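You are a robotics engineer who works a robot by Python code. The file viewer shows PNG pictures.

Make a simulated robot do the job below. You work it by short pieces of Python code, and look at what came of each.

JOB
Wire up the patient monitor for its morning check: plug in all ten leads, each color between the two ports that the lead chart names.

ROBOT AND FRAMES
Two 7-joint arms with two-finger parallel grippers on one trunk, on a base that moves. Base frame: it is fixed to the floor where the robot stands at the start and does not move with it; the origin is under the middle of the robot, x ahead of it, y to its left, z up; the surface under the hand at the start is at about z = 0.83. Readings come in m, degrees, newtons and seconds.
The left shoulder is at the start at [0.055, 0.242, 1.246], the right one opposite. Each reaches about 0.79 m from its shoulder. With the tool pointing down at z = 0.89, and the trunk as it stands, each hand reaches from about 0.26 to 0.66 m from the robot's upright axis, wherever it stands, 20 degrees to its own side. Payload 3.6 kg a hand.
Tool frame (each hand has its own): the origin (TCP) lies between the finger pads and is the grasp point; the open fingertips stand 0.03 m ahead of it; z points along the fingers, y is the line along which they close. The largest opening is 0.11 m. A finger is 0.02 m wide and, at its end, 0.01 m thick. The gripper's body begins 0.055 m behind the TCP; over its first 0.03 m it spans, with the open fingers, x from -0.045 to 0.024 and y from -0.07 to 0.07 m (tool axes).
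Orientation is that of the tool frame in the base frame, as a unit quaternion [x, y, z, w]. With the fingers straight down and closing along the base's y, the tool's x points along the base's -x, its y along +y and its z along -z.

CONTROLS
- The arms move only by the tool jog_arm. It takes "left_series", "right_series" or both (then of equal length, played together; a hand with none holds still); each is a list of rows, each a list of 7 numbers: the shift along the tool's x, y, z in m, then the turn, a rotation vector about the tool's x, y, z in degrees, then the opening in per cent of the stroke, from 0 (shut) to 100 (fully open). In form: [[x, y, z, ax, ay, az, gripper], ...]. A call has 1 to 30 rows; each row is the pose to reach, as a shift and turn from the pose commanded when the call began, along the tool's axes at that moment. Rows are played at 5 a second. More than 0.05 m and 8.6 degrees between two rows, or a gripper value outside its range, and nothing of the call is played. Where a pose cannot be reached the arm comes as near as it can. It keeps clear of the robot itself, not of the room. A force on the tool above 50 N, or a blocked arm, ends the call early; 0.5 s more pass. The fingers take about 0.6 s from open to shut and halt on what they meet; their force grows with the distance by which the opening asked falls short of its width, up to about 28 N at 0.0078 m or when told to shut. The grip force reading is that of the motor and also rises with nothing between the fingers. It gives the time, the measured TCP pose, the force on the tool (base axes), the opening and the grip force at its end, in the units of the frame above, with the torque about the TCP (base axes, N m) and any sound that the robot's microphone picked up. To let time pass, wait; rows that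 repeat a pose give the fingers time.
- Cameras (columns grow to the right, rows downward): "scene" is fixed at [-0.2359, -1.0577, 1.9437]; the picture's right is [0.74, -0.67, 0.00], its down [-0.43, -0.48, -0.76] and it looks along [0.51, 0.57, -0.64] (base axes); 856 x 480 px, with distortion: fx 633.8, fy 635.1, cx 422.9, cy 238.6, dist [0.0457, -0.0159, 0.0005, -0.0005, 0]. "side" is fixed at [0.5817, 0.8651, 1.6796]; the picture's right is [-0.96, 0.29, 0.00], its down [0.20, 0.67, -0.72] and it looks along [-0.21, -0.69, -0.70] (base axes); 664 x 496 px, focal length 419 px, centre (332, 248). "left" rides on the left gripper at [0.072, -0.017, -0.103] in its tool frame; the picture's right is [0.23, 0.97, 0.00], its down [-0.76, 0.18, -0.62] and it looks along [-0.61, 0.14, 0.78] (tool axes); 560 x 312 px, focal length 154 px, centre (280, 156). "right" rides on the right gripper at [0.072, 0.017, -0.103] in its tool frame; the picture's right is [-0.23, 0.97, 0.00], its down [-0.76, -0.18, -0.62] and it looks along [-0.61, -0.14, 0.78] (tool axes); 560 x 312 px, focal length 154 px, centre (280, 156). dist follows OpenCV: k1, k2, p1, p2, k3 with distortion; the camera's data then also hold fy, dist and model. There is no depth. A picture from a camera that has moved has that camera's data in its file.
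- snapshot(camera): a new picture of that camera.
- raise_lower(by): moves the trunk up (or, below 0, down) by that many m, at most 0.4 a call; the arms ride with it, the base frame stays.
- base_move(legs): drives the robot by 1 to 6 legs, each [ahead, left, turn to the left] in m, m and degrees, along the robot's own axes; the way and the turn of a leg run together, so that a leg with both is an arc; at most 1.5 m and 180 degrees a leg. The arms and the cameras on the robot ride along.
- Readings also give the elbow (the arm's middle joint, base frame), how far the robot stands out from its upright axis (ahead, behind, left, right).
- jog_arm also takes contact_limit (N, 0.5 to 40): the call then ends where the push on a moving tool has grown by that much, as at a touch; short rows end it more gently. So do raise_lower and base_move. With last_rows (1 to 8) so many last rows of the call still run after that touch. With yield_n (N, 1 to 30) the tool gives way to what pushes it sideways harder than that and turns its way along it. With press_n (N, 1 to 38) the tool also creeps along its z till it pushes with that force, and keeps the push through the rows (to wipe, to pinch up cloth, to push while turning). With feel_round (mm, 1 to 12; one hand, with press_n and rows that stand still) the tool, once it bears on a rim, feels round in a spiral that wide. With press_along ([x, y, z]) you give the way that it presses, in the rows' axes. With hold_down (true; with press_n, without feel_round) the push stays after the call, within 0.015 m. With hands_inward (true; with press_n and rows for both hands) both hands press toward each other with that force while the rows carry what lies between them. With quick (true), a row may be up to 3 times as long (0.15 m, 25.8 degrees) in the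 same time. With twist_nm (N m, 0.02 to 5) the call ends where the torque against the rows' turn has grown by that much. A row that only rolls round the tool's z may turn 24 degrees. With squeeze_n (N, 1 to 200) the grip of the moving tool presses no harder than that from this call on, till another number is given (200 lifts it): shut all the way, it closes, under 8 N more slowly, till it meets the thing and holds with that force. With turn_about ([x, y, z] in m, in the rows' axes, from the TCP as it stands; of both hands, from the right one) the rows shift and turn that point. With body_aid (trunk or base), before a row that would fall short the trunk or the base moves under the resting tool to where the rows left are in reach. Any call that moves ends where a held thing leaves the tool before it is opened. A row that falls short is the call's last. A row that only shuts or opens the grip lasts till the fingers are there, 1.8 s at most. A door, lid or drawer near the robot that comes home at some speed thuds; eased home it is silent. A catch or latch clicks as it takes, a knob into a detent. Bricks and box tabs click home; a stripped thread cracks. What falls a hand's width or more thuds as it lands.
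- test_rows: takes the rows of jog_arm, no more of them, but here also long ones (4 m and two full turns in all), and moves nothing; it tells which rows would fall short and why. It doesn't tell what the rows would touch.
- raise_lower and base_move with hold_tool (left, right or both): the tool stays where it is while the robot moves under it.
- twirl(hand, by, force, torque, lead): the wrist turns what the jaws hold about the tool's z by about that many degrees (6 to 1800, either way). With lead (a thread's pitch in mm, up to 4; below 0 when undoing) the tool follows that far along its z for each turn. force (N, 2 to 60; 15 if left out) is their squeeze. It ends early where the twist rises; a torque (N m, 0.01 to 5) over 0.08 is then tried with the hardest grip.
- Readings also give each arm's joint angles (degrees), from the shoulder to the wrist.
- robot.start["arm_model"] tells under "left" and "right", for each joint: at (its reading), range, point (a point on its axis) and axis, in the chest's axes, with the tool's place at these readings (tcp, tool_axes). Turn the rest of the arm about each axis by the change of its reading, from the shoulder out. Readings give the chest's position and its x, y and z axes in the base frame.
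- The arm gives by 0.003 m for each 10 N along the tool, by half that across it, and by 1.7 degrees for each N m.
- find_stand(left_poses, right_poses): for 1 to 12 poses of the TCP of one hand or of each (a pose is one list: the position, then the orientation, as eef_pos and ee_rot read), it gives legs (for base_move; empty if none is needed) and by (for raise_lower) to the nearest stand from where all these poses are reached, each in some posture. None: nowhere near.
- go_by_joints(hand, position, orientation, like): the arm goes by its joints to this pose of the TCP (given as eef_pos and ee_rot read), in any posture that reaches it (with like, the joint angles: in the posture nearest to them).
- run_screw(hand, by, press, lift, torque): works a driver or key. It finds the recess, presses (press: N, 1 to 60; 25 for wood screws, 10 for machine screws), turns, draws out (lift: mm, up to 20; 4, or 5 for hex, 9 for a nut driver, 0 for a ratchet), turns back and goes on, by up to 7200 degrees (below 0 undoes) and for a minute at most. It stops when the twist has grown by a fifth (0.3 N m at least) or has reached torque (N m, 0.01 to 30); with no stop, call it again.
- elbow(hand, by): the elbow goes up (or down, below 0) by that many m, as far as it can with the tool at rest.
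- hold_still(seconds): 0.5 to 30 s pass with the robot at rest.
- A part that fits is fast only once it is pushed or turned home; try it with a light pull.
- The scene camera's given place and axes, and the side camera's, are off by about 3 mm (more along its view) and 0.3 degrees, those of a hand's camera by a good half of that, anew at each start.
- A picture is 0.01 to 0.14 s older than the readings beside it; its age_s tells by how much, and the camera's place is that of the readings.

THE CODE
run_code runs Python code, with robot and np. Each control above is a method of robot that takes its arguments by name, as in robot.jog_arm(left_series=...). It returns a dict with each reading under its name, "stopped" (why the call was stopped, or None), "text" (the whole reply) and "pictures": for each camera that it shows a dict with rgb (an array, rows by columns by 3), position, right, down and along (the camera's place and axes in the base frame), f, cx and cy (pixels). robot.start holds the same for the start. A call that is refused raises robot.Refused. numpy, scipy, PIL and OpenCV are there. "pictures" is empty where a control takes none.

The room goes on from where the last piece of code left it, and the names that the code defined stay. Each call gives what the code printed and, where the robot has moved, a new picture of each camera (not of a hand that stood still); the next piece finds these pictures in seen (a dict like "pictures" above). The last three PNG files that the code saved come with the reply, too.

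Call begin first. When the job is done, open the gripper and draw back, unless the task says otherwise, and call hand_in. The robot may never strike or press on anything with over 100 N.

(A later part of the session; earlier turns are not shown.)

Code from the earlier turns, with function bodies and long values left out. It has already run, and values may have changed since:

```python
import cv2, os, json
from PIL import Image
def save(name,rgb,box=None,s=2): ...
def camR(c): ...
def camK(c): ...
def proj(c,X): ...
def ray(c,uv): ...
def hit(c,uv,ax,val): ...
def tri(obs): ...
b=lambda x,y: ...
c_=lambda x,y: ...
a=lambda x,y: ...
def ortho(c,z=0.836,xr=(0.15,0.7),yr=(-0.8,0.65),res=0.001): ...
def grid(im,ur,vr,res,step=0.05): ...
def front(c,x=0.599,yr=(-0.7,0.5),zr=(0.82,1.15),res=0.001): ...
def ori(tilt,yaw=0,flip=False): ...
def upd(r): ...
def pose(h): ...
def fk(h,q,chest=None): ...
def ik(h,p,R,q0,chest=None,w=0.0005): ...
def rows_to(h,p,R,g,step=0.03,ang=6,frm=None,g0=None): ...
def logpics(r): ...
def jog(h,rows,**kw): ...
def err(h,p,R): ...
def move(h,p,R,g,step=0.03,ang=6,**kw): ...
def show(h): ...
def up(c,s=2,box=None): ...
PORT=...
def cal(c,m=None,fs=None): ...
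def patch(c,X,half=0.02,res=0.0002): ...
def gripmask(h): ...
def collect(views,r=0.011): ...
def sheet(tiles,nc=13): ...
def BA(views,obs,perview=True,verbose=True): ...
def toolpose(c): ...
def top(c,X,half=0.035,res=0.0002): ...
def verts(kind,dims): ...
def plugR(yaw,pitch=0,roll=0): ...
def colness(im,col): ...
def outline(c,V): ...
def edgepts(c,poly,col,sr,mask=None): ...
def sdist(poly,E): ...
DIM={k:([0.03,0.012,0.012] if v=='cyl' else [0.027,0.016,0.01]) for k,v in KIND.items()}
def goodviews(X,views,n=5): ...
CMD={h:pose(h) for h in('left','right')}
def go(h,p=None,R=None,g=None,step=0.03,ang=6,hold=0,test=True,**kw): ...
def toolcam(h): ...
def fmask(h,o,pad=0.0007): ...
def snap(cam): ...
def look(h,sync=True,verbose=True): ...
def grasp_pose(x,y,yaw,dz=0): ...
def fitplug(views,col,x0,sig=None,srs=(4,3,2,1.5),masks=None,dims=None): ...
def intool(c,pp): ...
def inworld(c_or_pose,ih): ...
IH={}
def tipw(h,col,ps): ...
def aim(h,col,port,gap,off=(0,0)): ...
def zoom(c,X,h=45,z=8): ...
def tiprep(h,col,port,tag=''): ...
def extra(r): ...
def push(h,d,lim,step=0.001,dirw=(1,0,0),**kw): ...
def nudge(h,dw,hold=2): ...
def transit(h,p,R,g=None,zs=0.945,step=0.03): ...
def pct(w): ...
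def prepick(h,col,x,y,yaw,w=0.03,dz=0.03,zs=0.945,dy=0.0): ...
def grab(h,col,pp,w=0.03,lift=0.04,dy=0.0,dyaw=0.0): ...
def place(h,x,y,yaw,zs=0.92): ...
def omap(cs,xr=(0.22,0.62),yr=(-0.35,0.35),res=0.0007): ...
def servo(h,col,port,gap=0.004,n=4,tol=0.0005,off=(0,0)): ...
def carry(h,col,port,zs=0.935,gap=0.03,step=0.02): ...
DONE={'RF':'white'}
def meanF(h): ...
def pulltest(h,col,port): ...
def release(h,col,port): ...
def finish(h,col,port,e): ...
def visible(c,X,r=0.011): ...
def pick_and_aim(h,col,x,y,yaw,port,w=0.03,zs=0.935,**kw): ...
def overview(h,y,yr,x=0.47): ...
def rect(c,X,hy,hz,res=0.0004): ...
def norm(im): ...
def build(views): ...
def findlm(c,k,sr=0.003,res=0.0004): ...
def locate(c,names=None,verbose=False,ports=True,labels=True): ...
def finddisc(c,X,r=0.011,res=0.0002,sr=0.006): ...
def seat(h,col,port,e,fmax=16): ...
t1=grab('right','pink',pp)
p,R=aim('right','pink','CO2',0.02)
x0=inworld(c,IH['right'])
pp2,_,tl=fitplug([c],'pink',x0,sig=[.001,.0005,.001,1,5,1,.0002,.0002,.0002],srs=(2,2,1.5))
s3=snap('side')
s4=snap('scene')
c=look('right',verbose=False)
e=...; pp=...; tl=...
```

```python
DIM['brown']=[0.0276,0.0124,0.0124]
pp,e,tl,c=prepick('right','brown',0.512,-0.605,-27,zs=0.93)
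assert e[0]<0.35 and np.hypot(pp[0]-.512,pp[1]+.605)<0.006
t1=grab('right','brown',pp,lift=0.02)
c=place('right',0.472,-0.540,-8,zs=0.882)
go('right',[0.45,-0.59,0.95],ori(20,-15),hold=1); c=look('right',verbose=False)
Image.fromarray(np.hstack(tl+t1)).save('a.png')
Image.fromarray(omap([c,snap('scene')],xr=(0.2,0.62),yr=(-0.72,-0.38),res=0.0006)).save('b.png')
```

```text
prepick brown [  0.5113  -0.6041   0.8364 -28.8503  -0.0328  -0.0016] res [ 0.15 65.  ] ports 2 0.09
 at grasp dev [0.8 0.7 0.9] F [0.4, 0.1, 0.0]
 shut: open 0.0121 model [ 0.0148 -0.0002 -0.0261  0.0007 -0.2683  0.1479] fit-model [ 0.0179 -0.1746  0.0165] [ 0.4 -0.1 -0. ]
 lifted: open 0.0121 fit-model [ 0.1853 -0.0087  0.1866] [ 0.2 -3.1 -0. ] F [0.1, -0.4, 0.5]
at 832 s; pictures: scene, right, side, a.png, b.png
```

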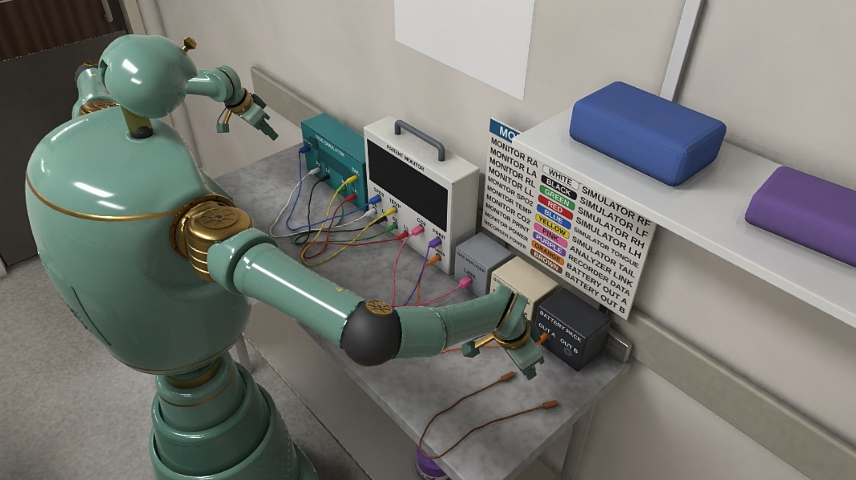

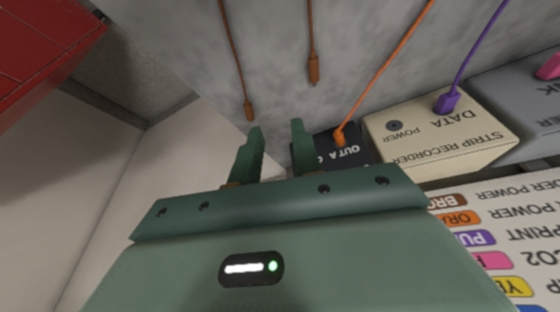

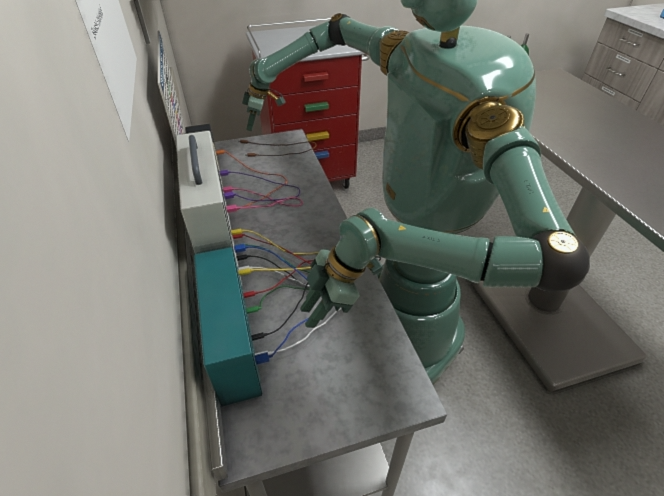

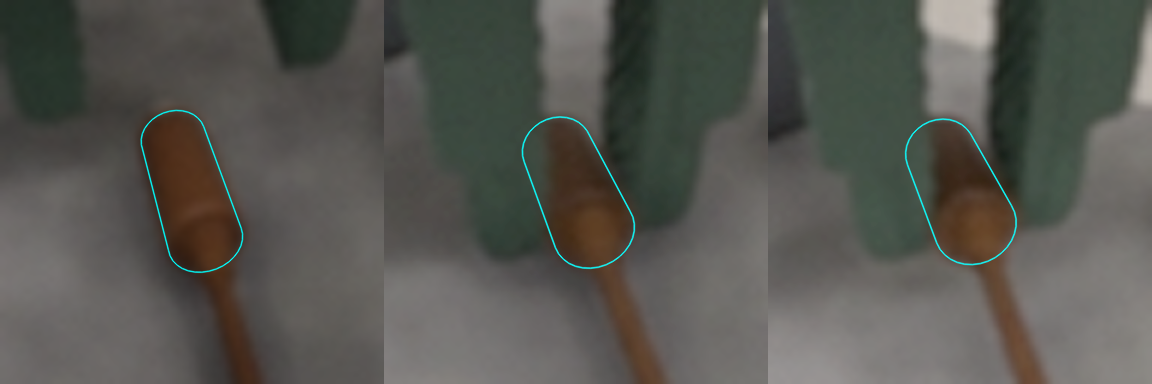

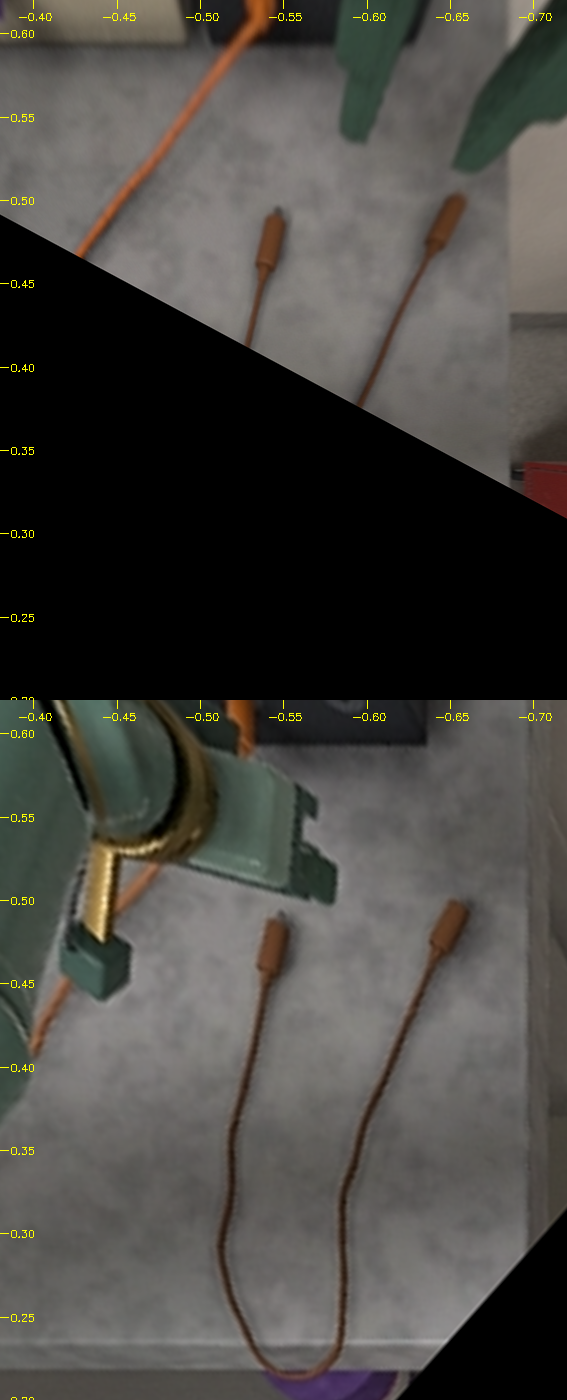

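```python
e=pick_and_aim('right','brown',0.485,-0.647,-28,'B',zs=0.90)
```

```text
off target [-1.9387 -0.1726  3.9   ] [-0.1127 -0.1922  0.0689]
prepick brown [  0.4859  -0.6469   0.8364 -27.7525  -0.0374  -0.0213] res [ 0.15 67.  ] ports 2 0.07
 at grasp dev [-0.3 -0.3 -1.6] F [0.5, -0.7, -0.1]
 shut: open 0.012 model [ 0.0132 -0.0002 -0.0265  0.0002 -0.1492  0.0684] fit-model [ 1.0349 -0.4918  0.1214] [ 0.1 -0.  -0. ]
 lifted: open 0.012 fit-model [ 0.1466 -0.21    0.8523] [ 0.1 -4.3 -0. ] F [-0.2, 0.4, -0.6]
 carried F [-0.3, -0.2, 0.1] open 0.012
 in hand fit-model [ 0.5676 -0.2059  1.119 ] [-0.   0.8 -0. ]
 servo tip [-3.46 -0.22  1.38] rot [-0.18 -0.16 -0.14] 4 0.14 rd [ 0.7  0.9 -0.4]
 servo tip [-3.96  0.12 -0.1 ] rot [-0.11 -0.1  -0.14] 4 0.19 rd [-0.7  0.1 -0.8]
at 844 s; pictures: scene, right, side, a.png
```

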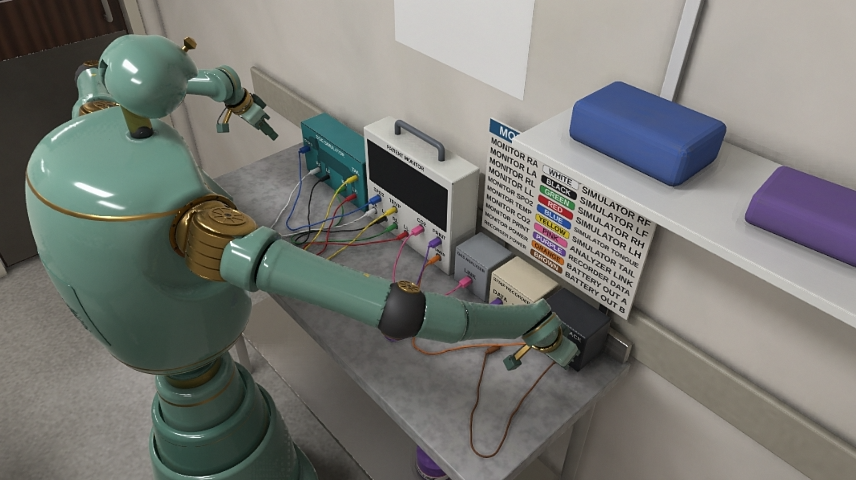

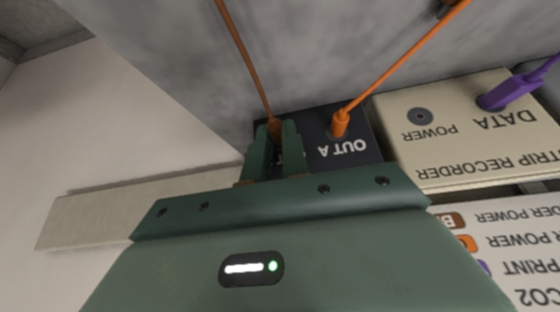

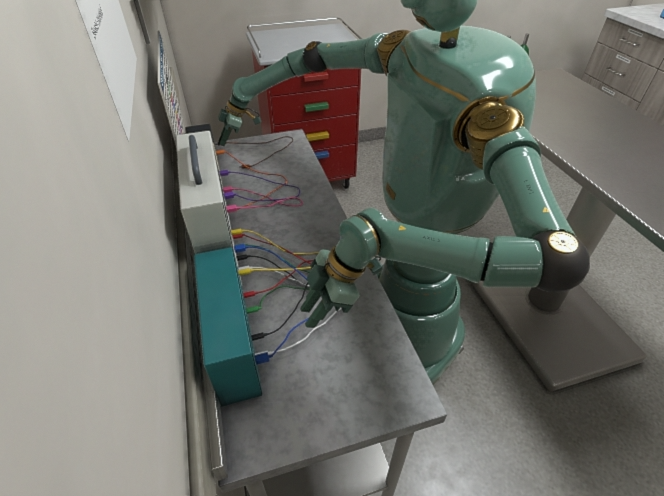

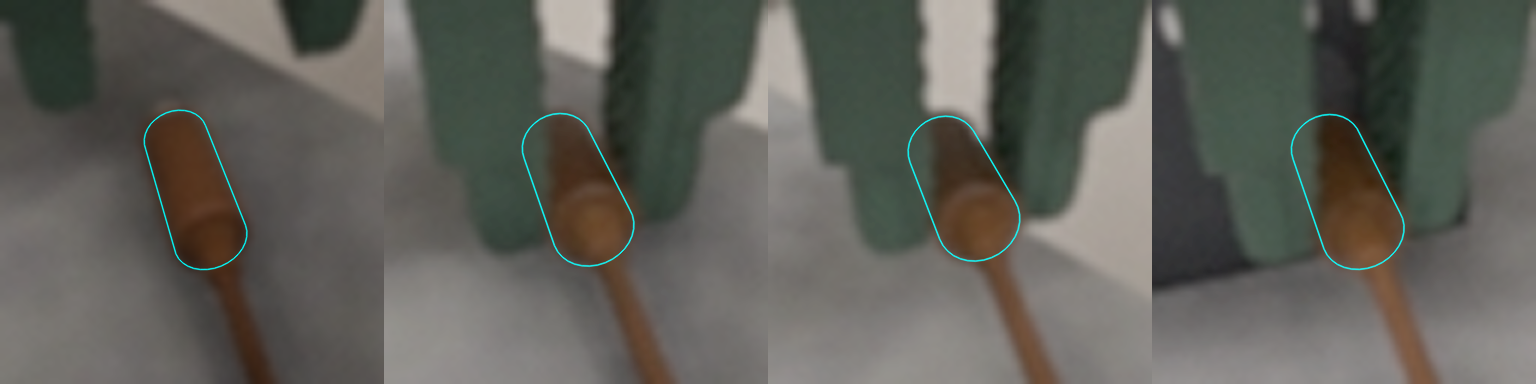

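```python
nudge('right',[0,0.0001,-0.0008]); c,e=tiprep('right','brown','B')
c=finish('right','brown','B',e)
assert c is not None
go('right',[0.47,-0.49,0.95],ori(20,10),g=60,hold=1); c=look('right',verbose=False)
Image.fromarray(omap([c],xr=(0.38,0.62),yr=(-0.62,-0.36),res=0.0003)).save('b.png')
```

```text
tip [-3.4   0.16 -0.93] rot [-0.06 -0.07 -0.11] F [-0.1, -0.1, -0.4] open 0.012 4
push ["stopped in row 10 (right hand): the force on the tool changed by as much as was asked; the commanded pose now lies on the row's line, as far along as the tool got"] F [-3.2, -0.6, 1.4]
 in tip [ 2.26 -0.04 -1.61] rot [-0.11  0.39 -0.06] F [-3.2, -0.6, 1.4] open 0.012 4
 F [-2.7 -0.7  0.1]
push ['heard: snap'] F [-13.3, 2.0, -0.9]
 seat tip [ 7.83 -0.07 -1.73] rot [0.32 1.08 0.12] F [-12.9, 3.2, 0.4] open 0.012 5
push ["stopped in row 6 (right hand): the force on the tool changed by as much as was asked; the commanded pose now lies on the row's line, as far along as the tool got"] F [-6.6, -0.5, 1.5]
 seat tip [ 9.62  0.1  -1.42] rot [-0.11  0.65 -0.09] F [-5.7, -1.8, -1.6] open 0.012 4
heard snap: True depth short by -0.62
 before pull tip [ 9.48 -0.59 -1.57] rot [0.02 0.43 0.19] F [-5.0, -0.2, -0.6] open 0.012 5
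 pulled tip [ 9.18 -0.61 -1.33] rot [-0.08 -0.05 -0.2 ] F [2.9, -3.2, -2.1] open 0.012 4
 pull F [ 2.9 -3.2 -2.1] moved -0.29
 relaxed [-1.5, -0.6, -1.0]
at 863 s; pictures: scene, right, side, b.png
```

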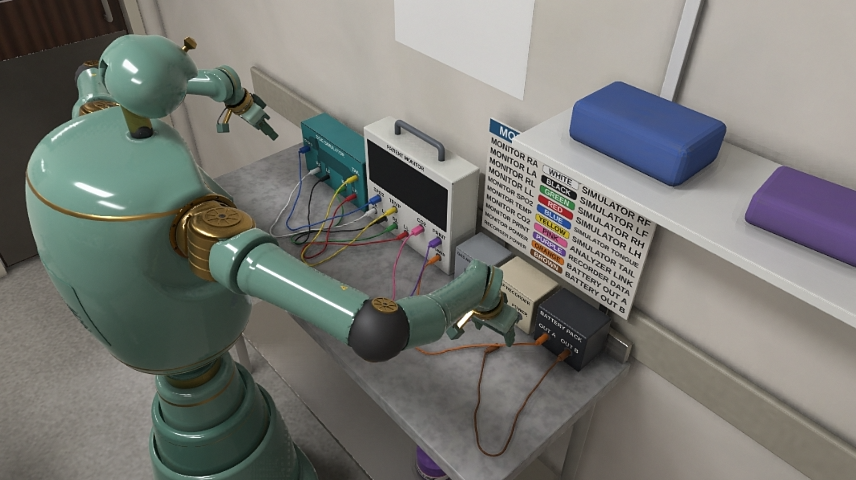

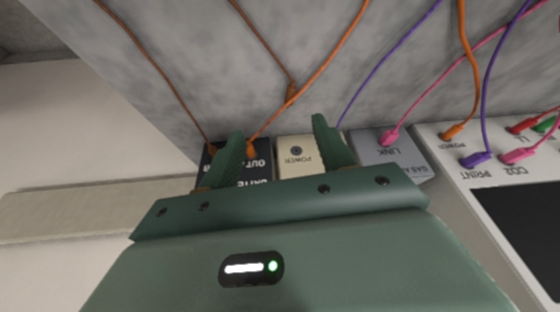

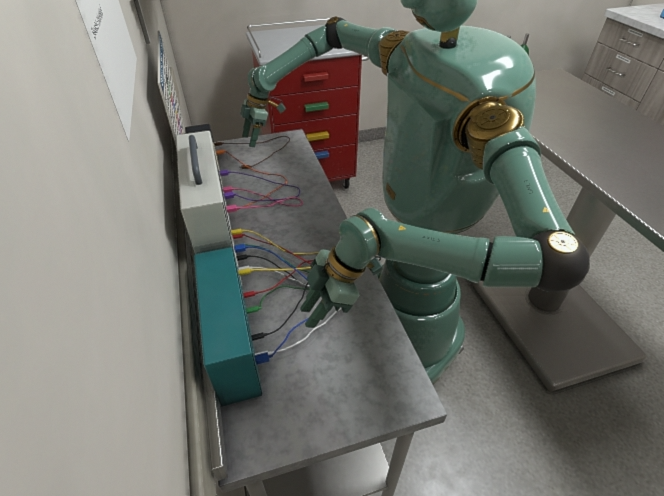

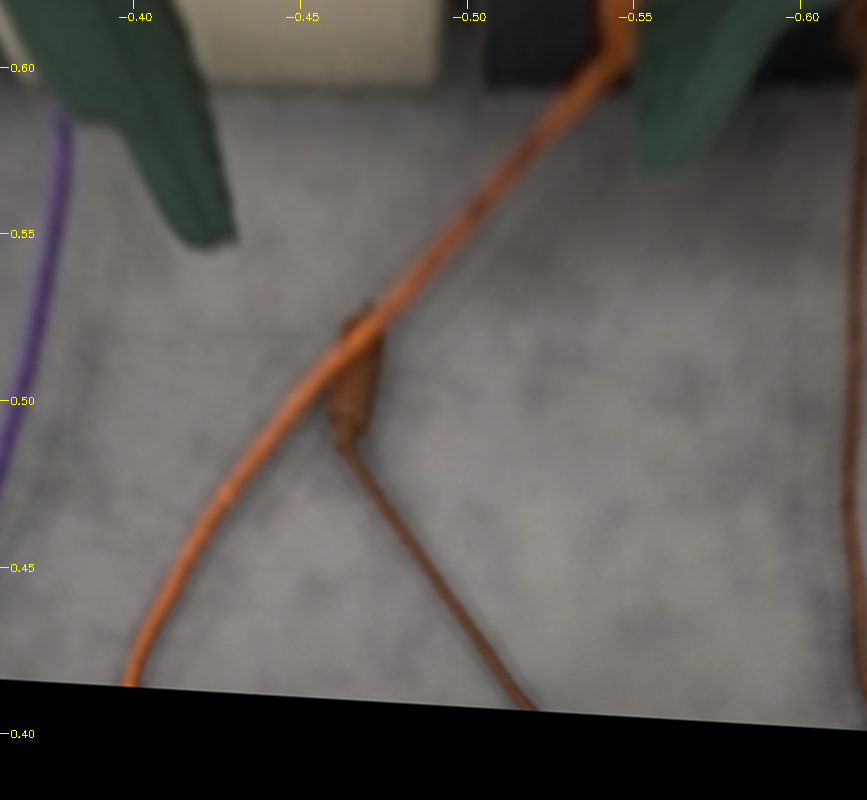

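```python
go('right',[0.463,-0.4795,0.93],ori(0,35),g=pct(0.018)); go('right',[0.463,-0.4795,0.885],hold=1); c=look('right')
r=go('right',[0.463,-0.4795,0.8607],step=0.002,contact_limit=3); show('right')
if r['stopped']: go('right',CMD['right'][0]+[0,0,0.0006],hold=1)
r=go('right',g=0,hold=2); print(r['right_opening'],r['right_force'])
assert r['right_opening']>0.0015
p=CMD['right'][0]
r=go('right',p+[-0.045,-0.028,0.001],ori(0,28),step=0.005,hold=1); print(r['right_opening'],r['right_force'])
go('right',g=pct(0.018),hold=2); go('right',CMD['right'][0]+[0,0,0.06],step=0.015)
go('right',[0.43,-0.49,0.94],ori(22,5),g=60,hold=1); c=look('right')
Image.fromarray(omap([c],xr=(0.38,0.62),yr=(-0.62,-0.36),res=0.0003)).save('b.png')
```

```text
true-cmd [-1.4  0.1 -0.1] [0.12 0.07 0.14]
right p [ 0.4646 -0.4787  0.8601] rot err [-9.12 29.04 34.49] F [0.0, -0.2, 0.7] open 0.0179 gf 0.0 q [78.6, 61.9, -105.1, 73.4, 110.0, -69.6, -3.8] elb [0.2131, -0.5069, 1.2001]
0.0032 [-0.1, -0.4, -0.1]
0.0032 [0.5, -0.3, 0.1]
loc ['RPOWER', 'co2_', 'print_'] 0.19 [-0.63  0.1  -0.74] [ 0.03 -0.    0.09]
 true-cmd [0.5 0.3 1.5] [ 0.06 -0.01 -0.01]
at 876 s; pictures: scene, right, side, b.png
```

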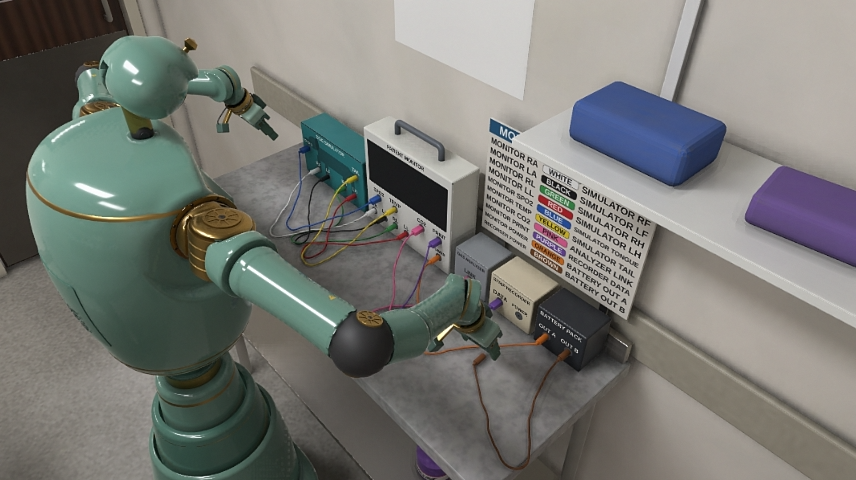

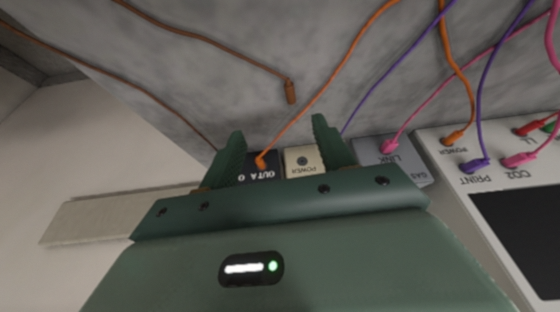

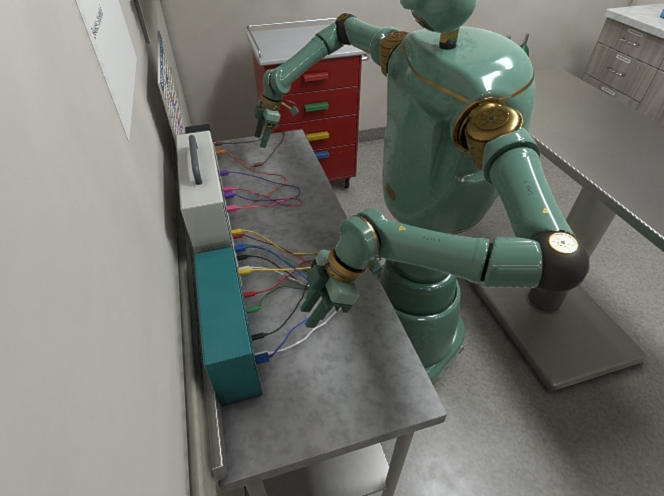

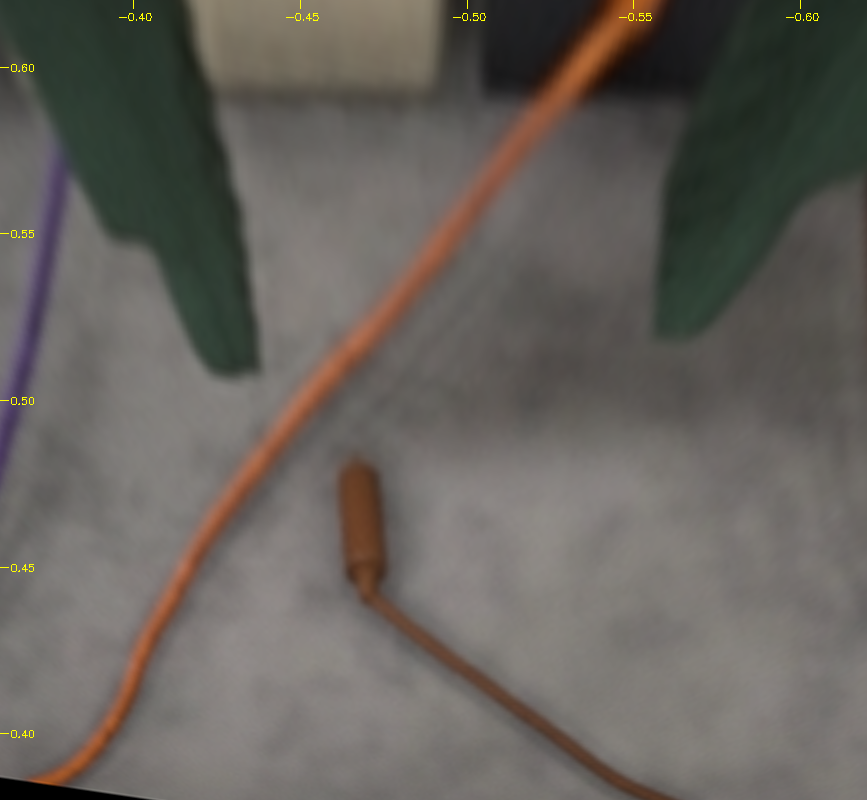

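```python
go('right',g=pct(0.024))
e=pick_and_aim('right','brown',0.463,-0.468,5,'RPOWER',w=0.024,zs=0.915)
```

```text
prepick brown [ 0.4626 -0.4689  0.8364  4.4833 -0.0657  0.001 ] res [ 0.16 69.  ] ports 3 0.1
 at grasp dev [ 0.  -0.9  0.6] F [0.2, 0.8, -0.1]
 shut: open 0.0125 model [ 0.0139 -0.0002 -0.0265  0.0001 -0.0827  0.0979] fit-model [-0.1114  0.1592 -0.0246] [ 0.3 -0.1  0. ]
 lifted: open 0.0125 fit-model [ 0.0423  0.2383 -0.2348] [ 0.2 -4.1  0. ] F [0.3, 0.1, -0.4]
 carried F [0.3, -0.6, -1.0] open 0.0125
 in hand fit-model [-0.0964 -0.0234 -0.033 ] [-0.1  2.   0. ]
 servo tip [-3.77  0.52  0.12] rot [-0.15  0.1  -0.06] 5 0.51 rd [-0.2 -0.5  1.1]
 servo tip [-3.65 -0.15 -0.28] rot [ 0.28 -0.34  0.56] 5 0.48 rd [ 0.8 -0.6  0.6]
at 890 s; pictures: scene, right, side, a.png
```

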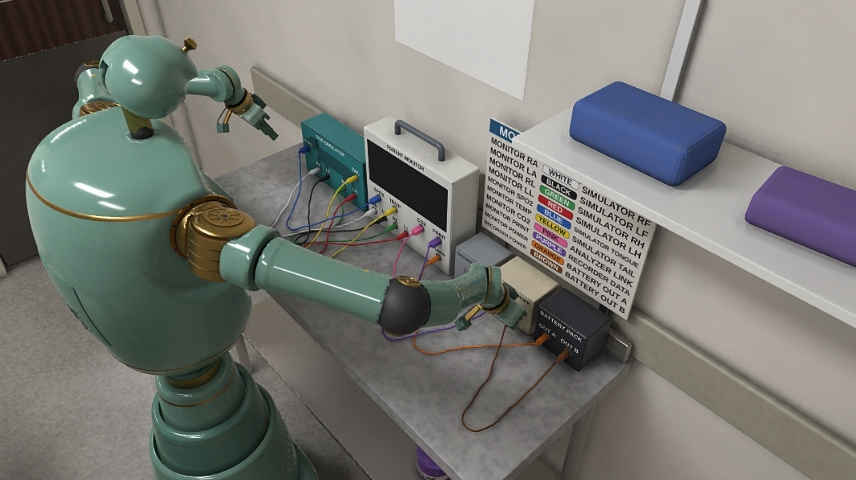

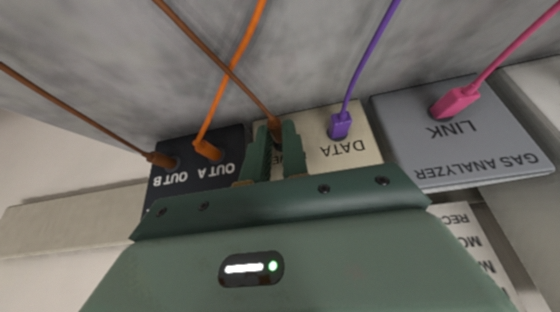

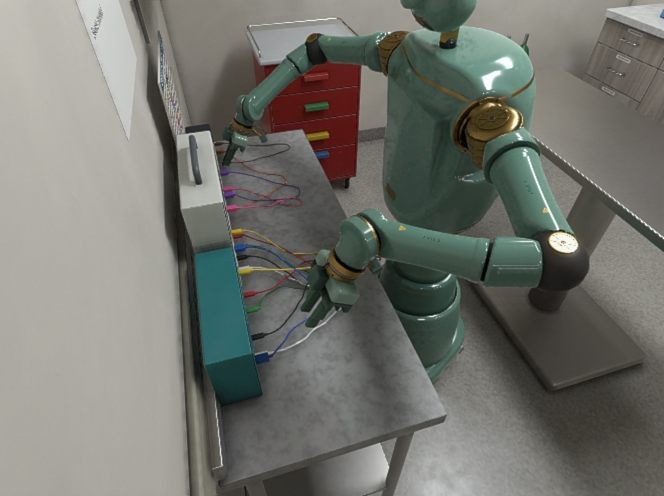

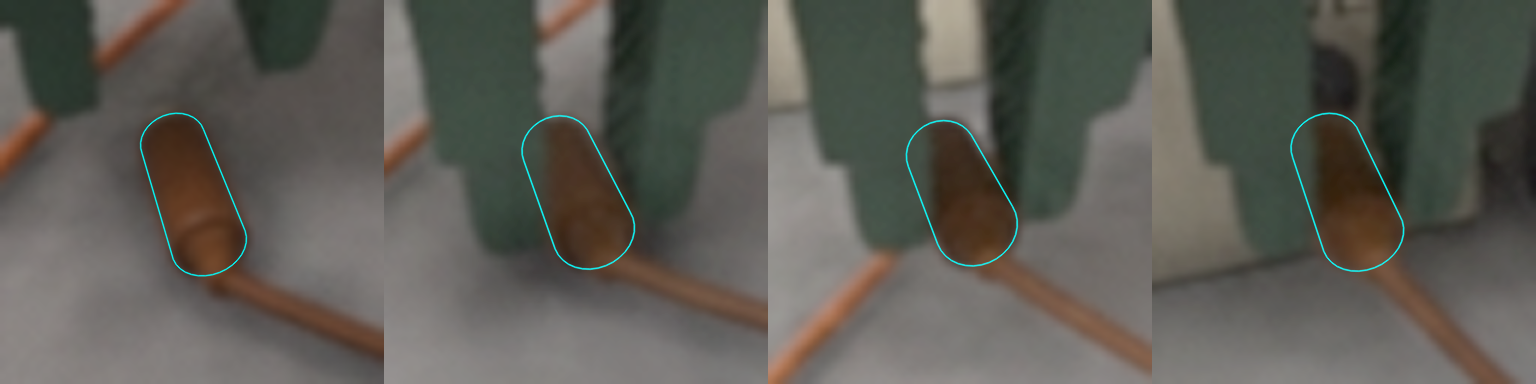

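```python
c=finish('right','brown','RPOWER',e)
assert c is not None
FV=[]
go('right',[0.52,-0.46,0.96],ori(25),g=0)
for x,y,z in ((0.52,-0.66,0.94),(0.52,-0.57,0.94),(0.52,-0.49,0.94),(0.52,-0.41,0.94),(0.52,-0.33,0.95),(0.52,-0.25,1.0),(0.52,-0.15,1.0)):
    if z>CMD['right'][0][2]+0.02: go('right',[x,CMD['right'][0][1],z])
    go('right',[x,y,z],ori(25),hold=1); FV.append(look('right',verbose=False))
go('right',[0.48,-0.3,1.03]); go('right',[0.42,-0.45,1.06],ori(30),g=100)
go('left',g=0)
for y in (0.44,0.36,0.27,0.19,0.10,0.02,-0.06,-0.14):
    go('left',[0.525,y,1.0],ori(25),hold=1); FV.append(look('left',verbose=False))
go('left',[0.50,0.1,1.03]); go('left',[0.42,0.36,1.08],ori(30),g=100,hold=1)
print([len(v['used']) for v in FV]); print(DONE)
T=[]
for k in PORT:
    col=DONE[k]; X=PORT[k]-[0.014,0,0]; o=[]
    for v in FV:
        uv=proj(v,X+np.array([[.016,0,0],[-.016,0,0],[0,0,0]]))
        if len(v['used'])>=3 and (uv>8).all() and (uv[:,0]<552).all() and (uv[:,1]<200).all() and v['mask'][uv[:,1].astype(int),uv[:,0].astype(int)].sum()==0: o.append((np.linalg.norm(v['position']-X),v))
    vs=[v for d,v in sorted(o,key=lambda a:a[0])[:5]]
    pp,er,tl=fitplug(vs,col,list(X)+[0,0,0],sig=[.004,.0005,.0005,2,2,1,.0002,.0002,.0002],srs=(3,2,1.5))
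    print('%-7s %-7s gap mm %5.1f  dy %4.1f dz %4.1f yaw %4.1f pitch %4.1f  views %d res %.2f'%(k,col,(X[0]-pp[0])*1000,(pp[1]-X[1])*1000,(pp[2]-X[2])*1000,pp[3],pp[4],len(vs),er[0]))
    t=cv2.resize((255*(tl[0]/255.)**0.7).astype(np.uint8),(280,280),interpolation=cv2.INTER_AREA); cv2.putText(t,k,(4,272),0,0.6,(255,255,0),2); T.append(t)
Image.fromarray(sheet(T,5)).save('a.png')
```

```text
push [] F [-7.1, 0.0, -0.5]
 in tip [ 2.8   0.41 -0.06] rot [0.11 0.25 0.47] F [-7.1, 0.0, -0.5] open 0.0125 5
 F [-6.3 -0.8  0.8]
push ['heard: snap'] F [-12.3, 0.4, 2.0]
 seat tip [ 9.15 -0.04 -0.11] rot [0.17 0.6  0.5 ] F [-13.6, 2.6, 2.9] open 0.0125 5
heard snap: True depth short by -0.15
 before pull tip [ 9.15 -0.03 -0.11] rot [0.17 0.6  0.5 ] F [-14.9, 1.4, 3.3] open 0.0125 5
 pulled tip [ 9.01  0.06 -0.03] rot [ 0.21 -0.14  0.4 ] F [1.9, 0.6, -0.7] open 0.0125 5
 pull F [ 1.9  0.6 -0.7] moved -0.14
 relaxed [-2.2, -0.1, -0.6]
off target [ 3.3 -2.9 -1.3] [-0.1741 -0.1819 -0.2733]
[8, 6, 5, 6, 8, 12, 7, 7, 6, 10, 10, 13, 14, 14, 15]
{'RF': 'white', 'LA': 'black', 'RL': 'green', 'RA': 'white', 'RH': 'green', 'LF': 'black', 'LH': 'red', 'TAIL': 'yellow', 'TEMP': 'yellow', 'LL': 'red', 'SPO2': 'blue', 'TONGUE': 'blue', 'POWER': 'orange', 'A': 'orange', 'LINK': 'pink', 'DATA': 'purple', 'PRINT': 'purple', 'CO2': 'pink', 'B': 'brown', 'RPOWER': 'brown'}
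TONGUE  blue    gap mm  -0.1  dy -0.2 dz -0.2 yaw  0.6 pitch -0.9  views 5 res 0.17
RF      white   gap mm   0.1  dy -0.0 dz -0.1 yaw -0.1 pitch  0.4  views 5 res 0.11
LF      black   gap mm   0.0  dy -0.7 dz -0.2 yaw  1.1 pitch  0.3  views 5 res 0.09
RH      green   gap mm   0.5  dy  0.4 dz  0.4 yaw -0.2 pitch -0.4  views 5 res 0.12
LH      red     gap mm  -0.1  dy -0.1 dz  0.2 yaw -0.1 pitch -0.5  views 5 res 0.13
TAIL    yellow  gap mm   0.0  dy  0.1 dz  0.0 yaw -0.2 pitch  0.1  views 5 res 0.08
RA      white   gap mm   0.1  dy  0.0 dz -0.0 yaw -0.2 pitch  0.3  views 5 res 0.11
LA      black   gap mm  -3.6  dy  0.2 dz  0.0 yaw -0.0 pitch  1.3  views 5 res 0.16
RL      green   gap mm   0.3  dy  0.3 dz  0.2 yaw -0.2 pitch  0.7  views 5 res 0.13
LL      red     gap mm   0.2  dy  0.1 dz  0.2 yaw  0.1 pitch  0.5  views 5 res 0.09
SPO2    blue    gap mm  -0.1  dy -0.2 dz -0.1 yaw -0.2 pitch -0.1  views 5 res 0.13
TEMP    yellow  gap mm   0.1  dy  0.2 dz  0.0 yaw  0.1 pitch  0.8  views 5 res 0.12
CO2     pink    gap mm  -0.1  dy  0.1 dz -0.3 yaw -0.1 pitch  1.2  views 5 res 0.16
PRINT   purple  gap mm  -0.3  dy -0.3 dz  0.1 yaw  0.0 pitch -0.4  views 5 res 0.19
POWER   orange  gap mm   0.4  dy -0.1 dz  0.2 yaw  0.2 pitch  0.5  views 5 res 0.18
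LINK    pink    gap mm   0.0  dy  0.3 dz  0.1 yaw -0.3 pitch  1.9  views 5 res 0.17
DATA    purple  gap mm  -0.4  dy -0.1 dz  0.3 yaw -1.1 pitch  0.4  views 5 res 0.24
RPOWER  brown   gap mm   0.6  dy -0.1 dz  0.2 yaw  1.6 pitch -0.1  views 5 res 0.30
A       orange  gap mm   1.3  dy  0.0 dz  0.4 yaw  1.4 pitch  0.2  views 5 res 0.25
B       brown   gap mm   0.7  dy  0.2 dz -0.2 yaw -0.6 pitch  1.9  views 5 res 0.26
at 937 s; pictures: scene, right, left, side, a.png
```

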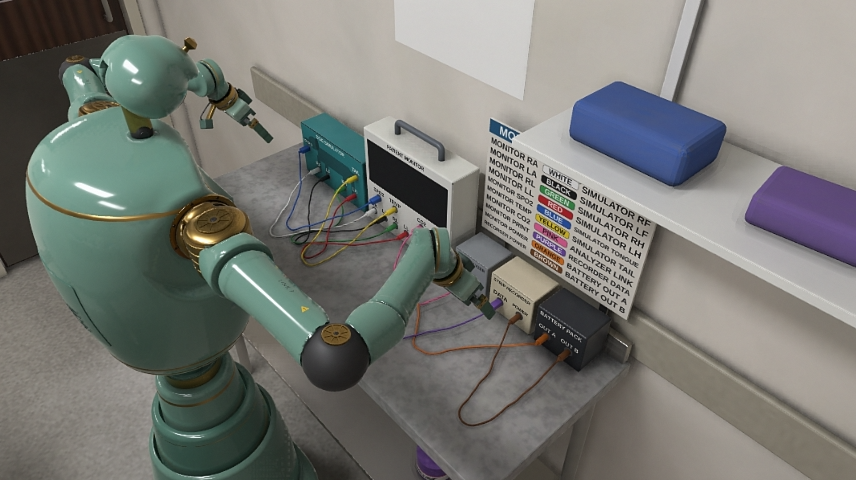

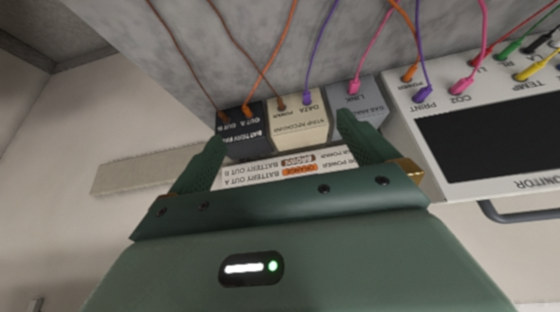

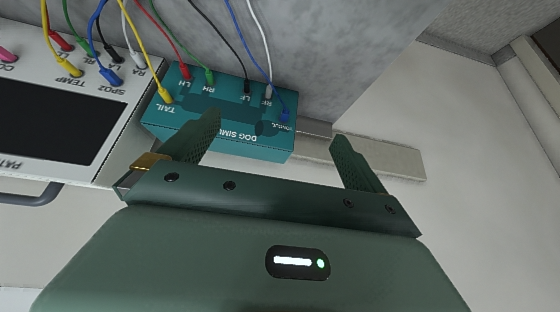

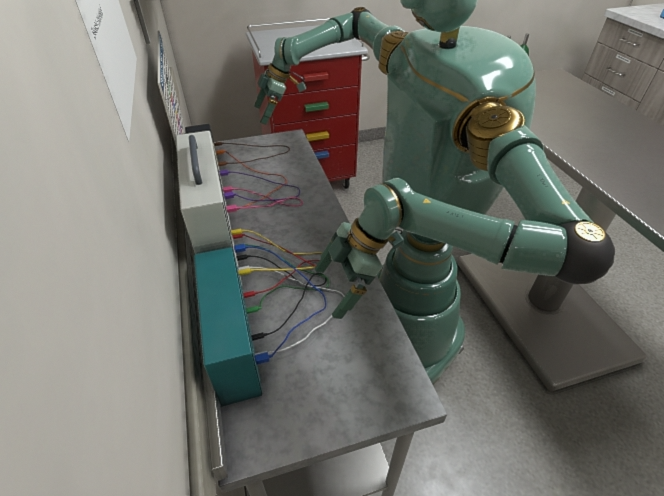

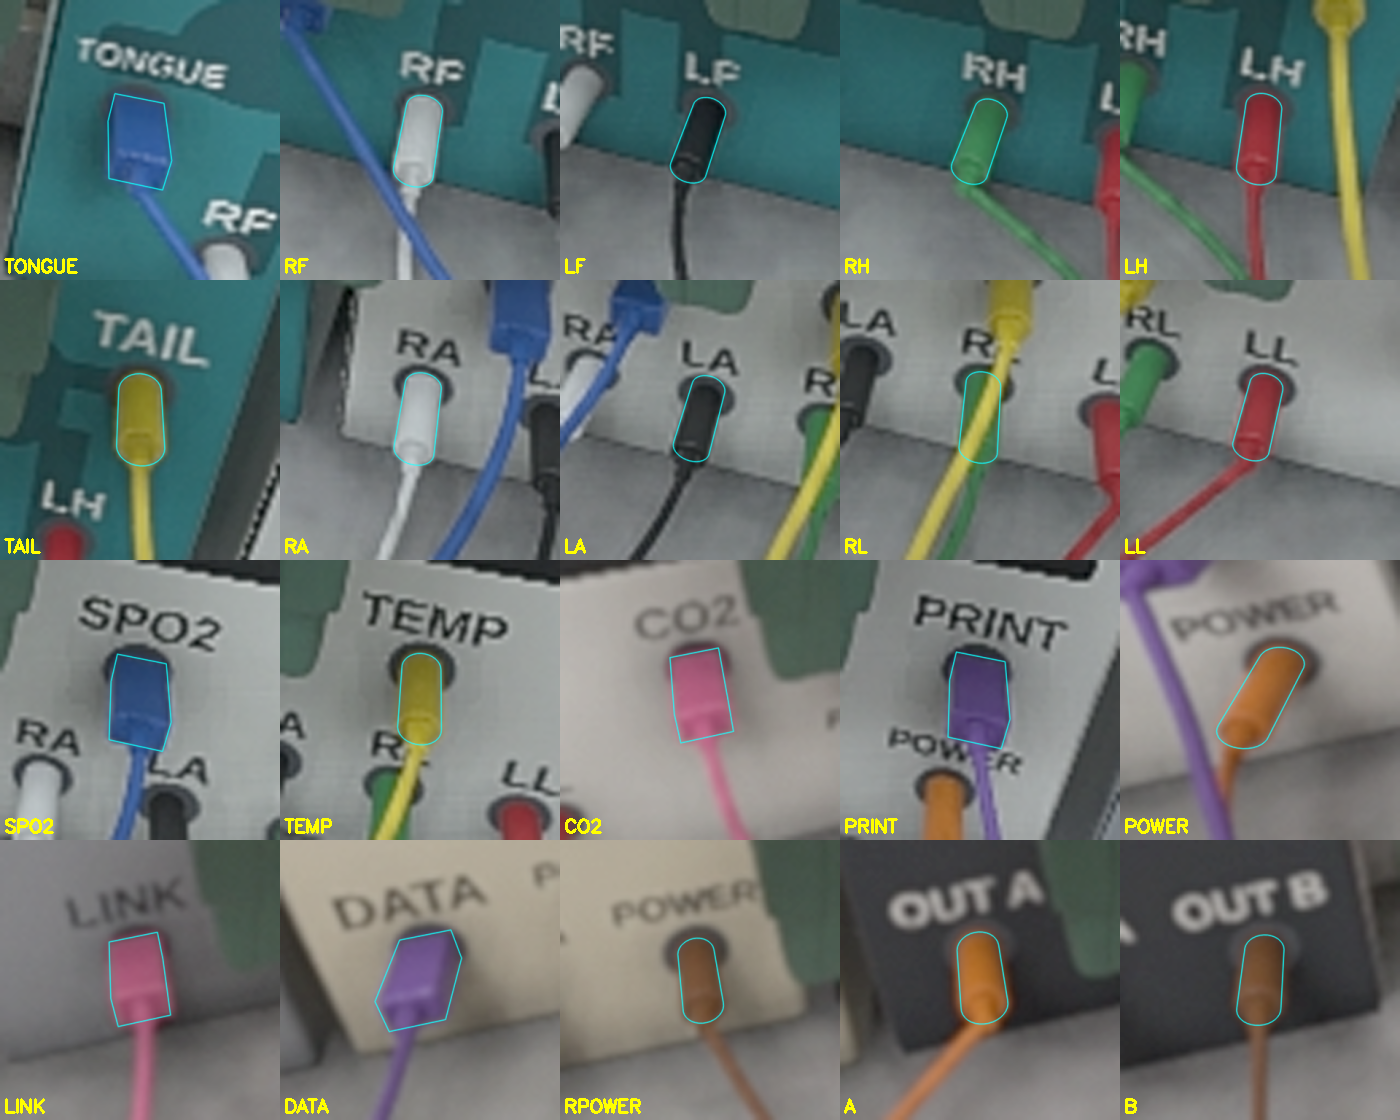

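```python
from PIL import Image
r=robot.hold_still(seconds=2)
print(r['text'][:1500])
for c in ['scene','side']:
    s=robot.snapshot(camera=c)
    im=Image.fromarray(s['pictures'][c]['rgb'])
    im=im.resize((im.width*2,im.height*2),Image.LANCZOS)
    im.save(f'final_{c}.png')
```

```text
time_s: 938.8
left_eef_pos: [0.4232, 0.3605, 1.079]
left_ee_rot: [-0.001, 0.966, -0.001, 0.258]
left_force: [0.8, -0.6, 0.3]
left_mean force: [0.13, 0.02, 0.15]
left_moment: [-0.03, 0.02, -0.01]
left_opening: 0.1097
left_grasp_force: 0.0
left_joint angles: [74.4, 84.6, -71.1, 131.4, 88.4, -82.5, 74.3]
left_elbow: [0.1092, 0.5492, 1.2457]
right_eef_pos: [0.419, -0.4506, 1.0594]
right_ee_rot: [-0.001, 0.966, 0.003, 0.258]
right_force: [-0.6, 0.4, 0.0]
right_mean force: [0.0, 0.15, -0.01]
right_moment: [0.02, 0.02, 0.03]
right_opening: 0.11
right_grasp_force: 0.1
right_joint angles: [98.9, 94.9, -100.0, 121.4, 90.5, -68.7, 50.3]
right_elbow: [0.0548, -0.5544, 1.2516]
trunk travel left (down, up): [-0.373, 0.39]
robot x, y, heading: [-0.0021, 0.0021, -0.1]
stands out: [0.447, 0.276, 0.617, 0.618]
chest position: [0.0318, -0.0002, 1.2579]
chest axes: [[0.9959, 0.0, -0.0909], [0.0, 1.0, 0.0], [0.0909, 0.0, 0.9959]]
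at 939 s; pictures: scene, side, final_scene.png, final_side.png
```

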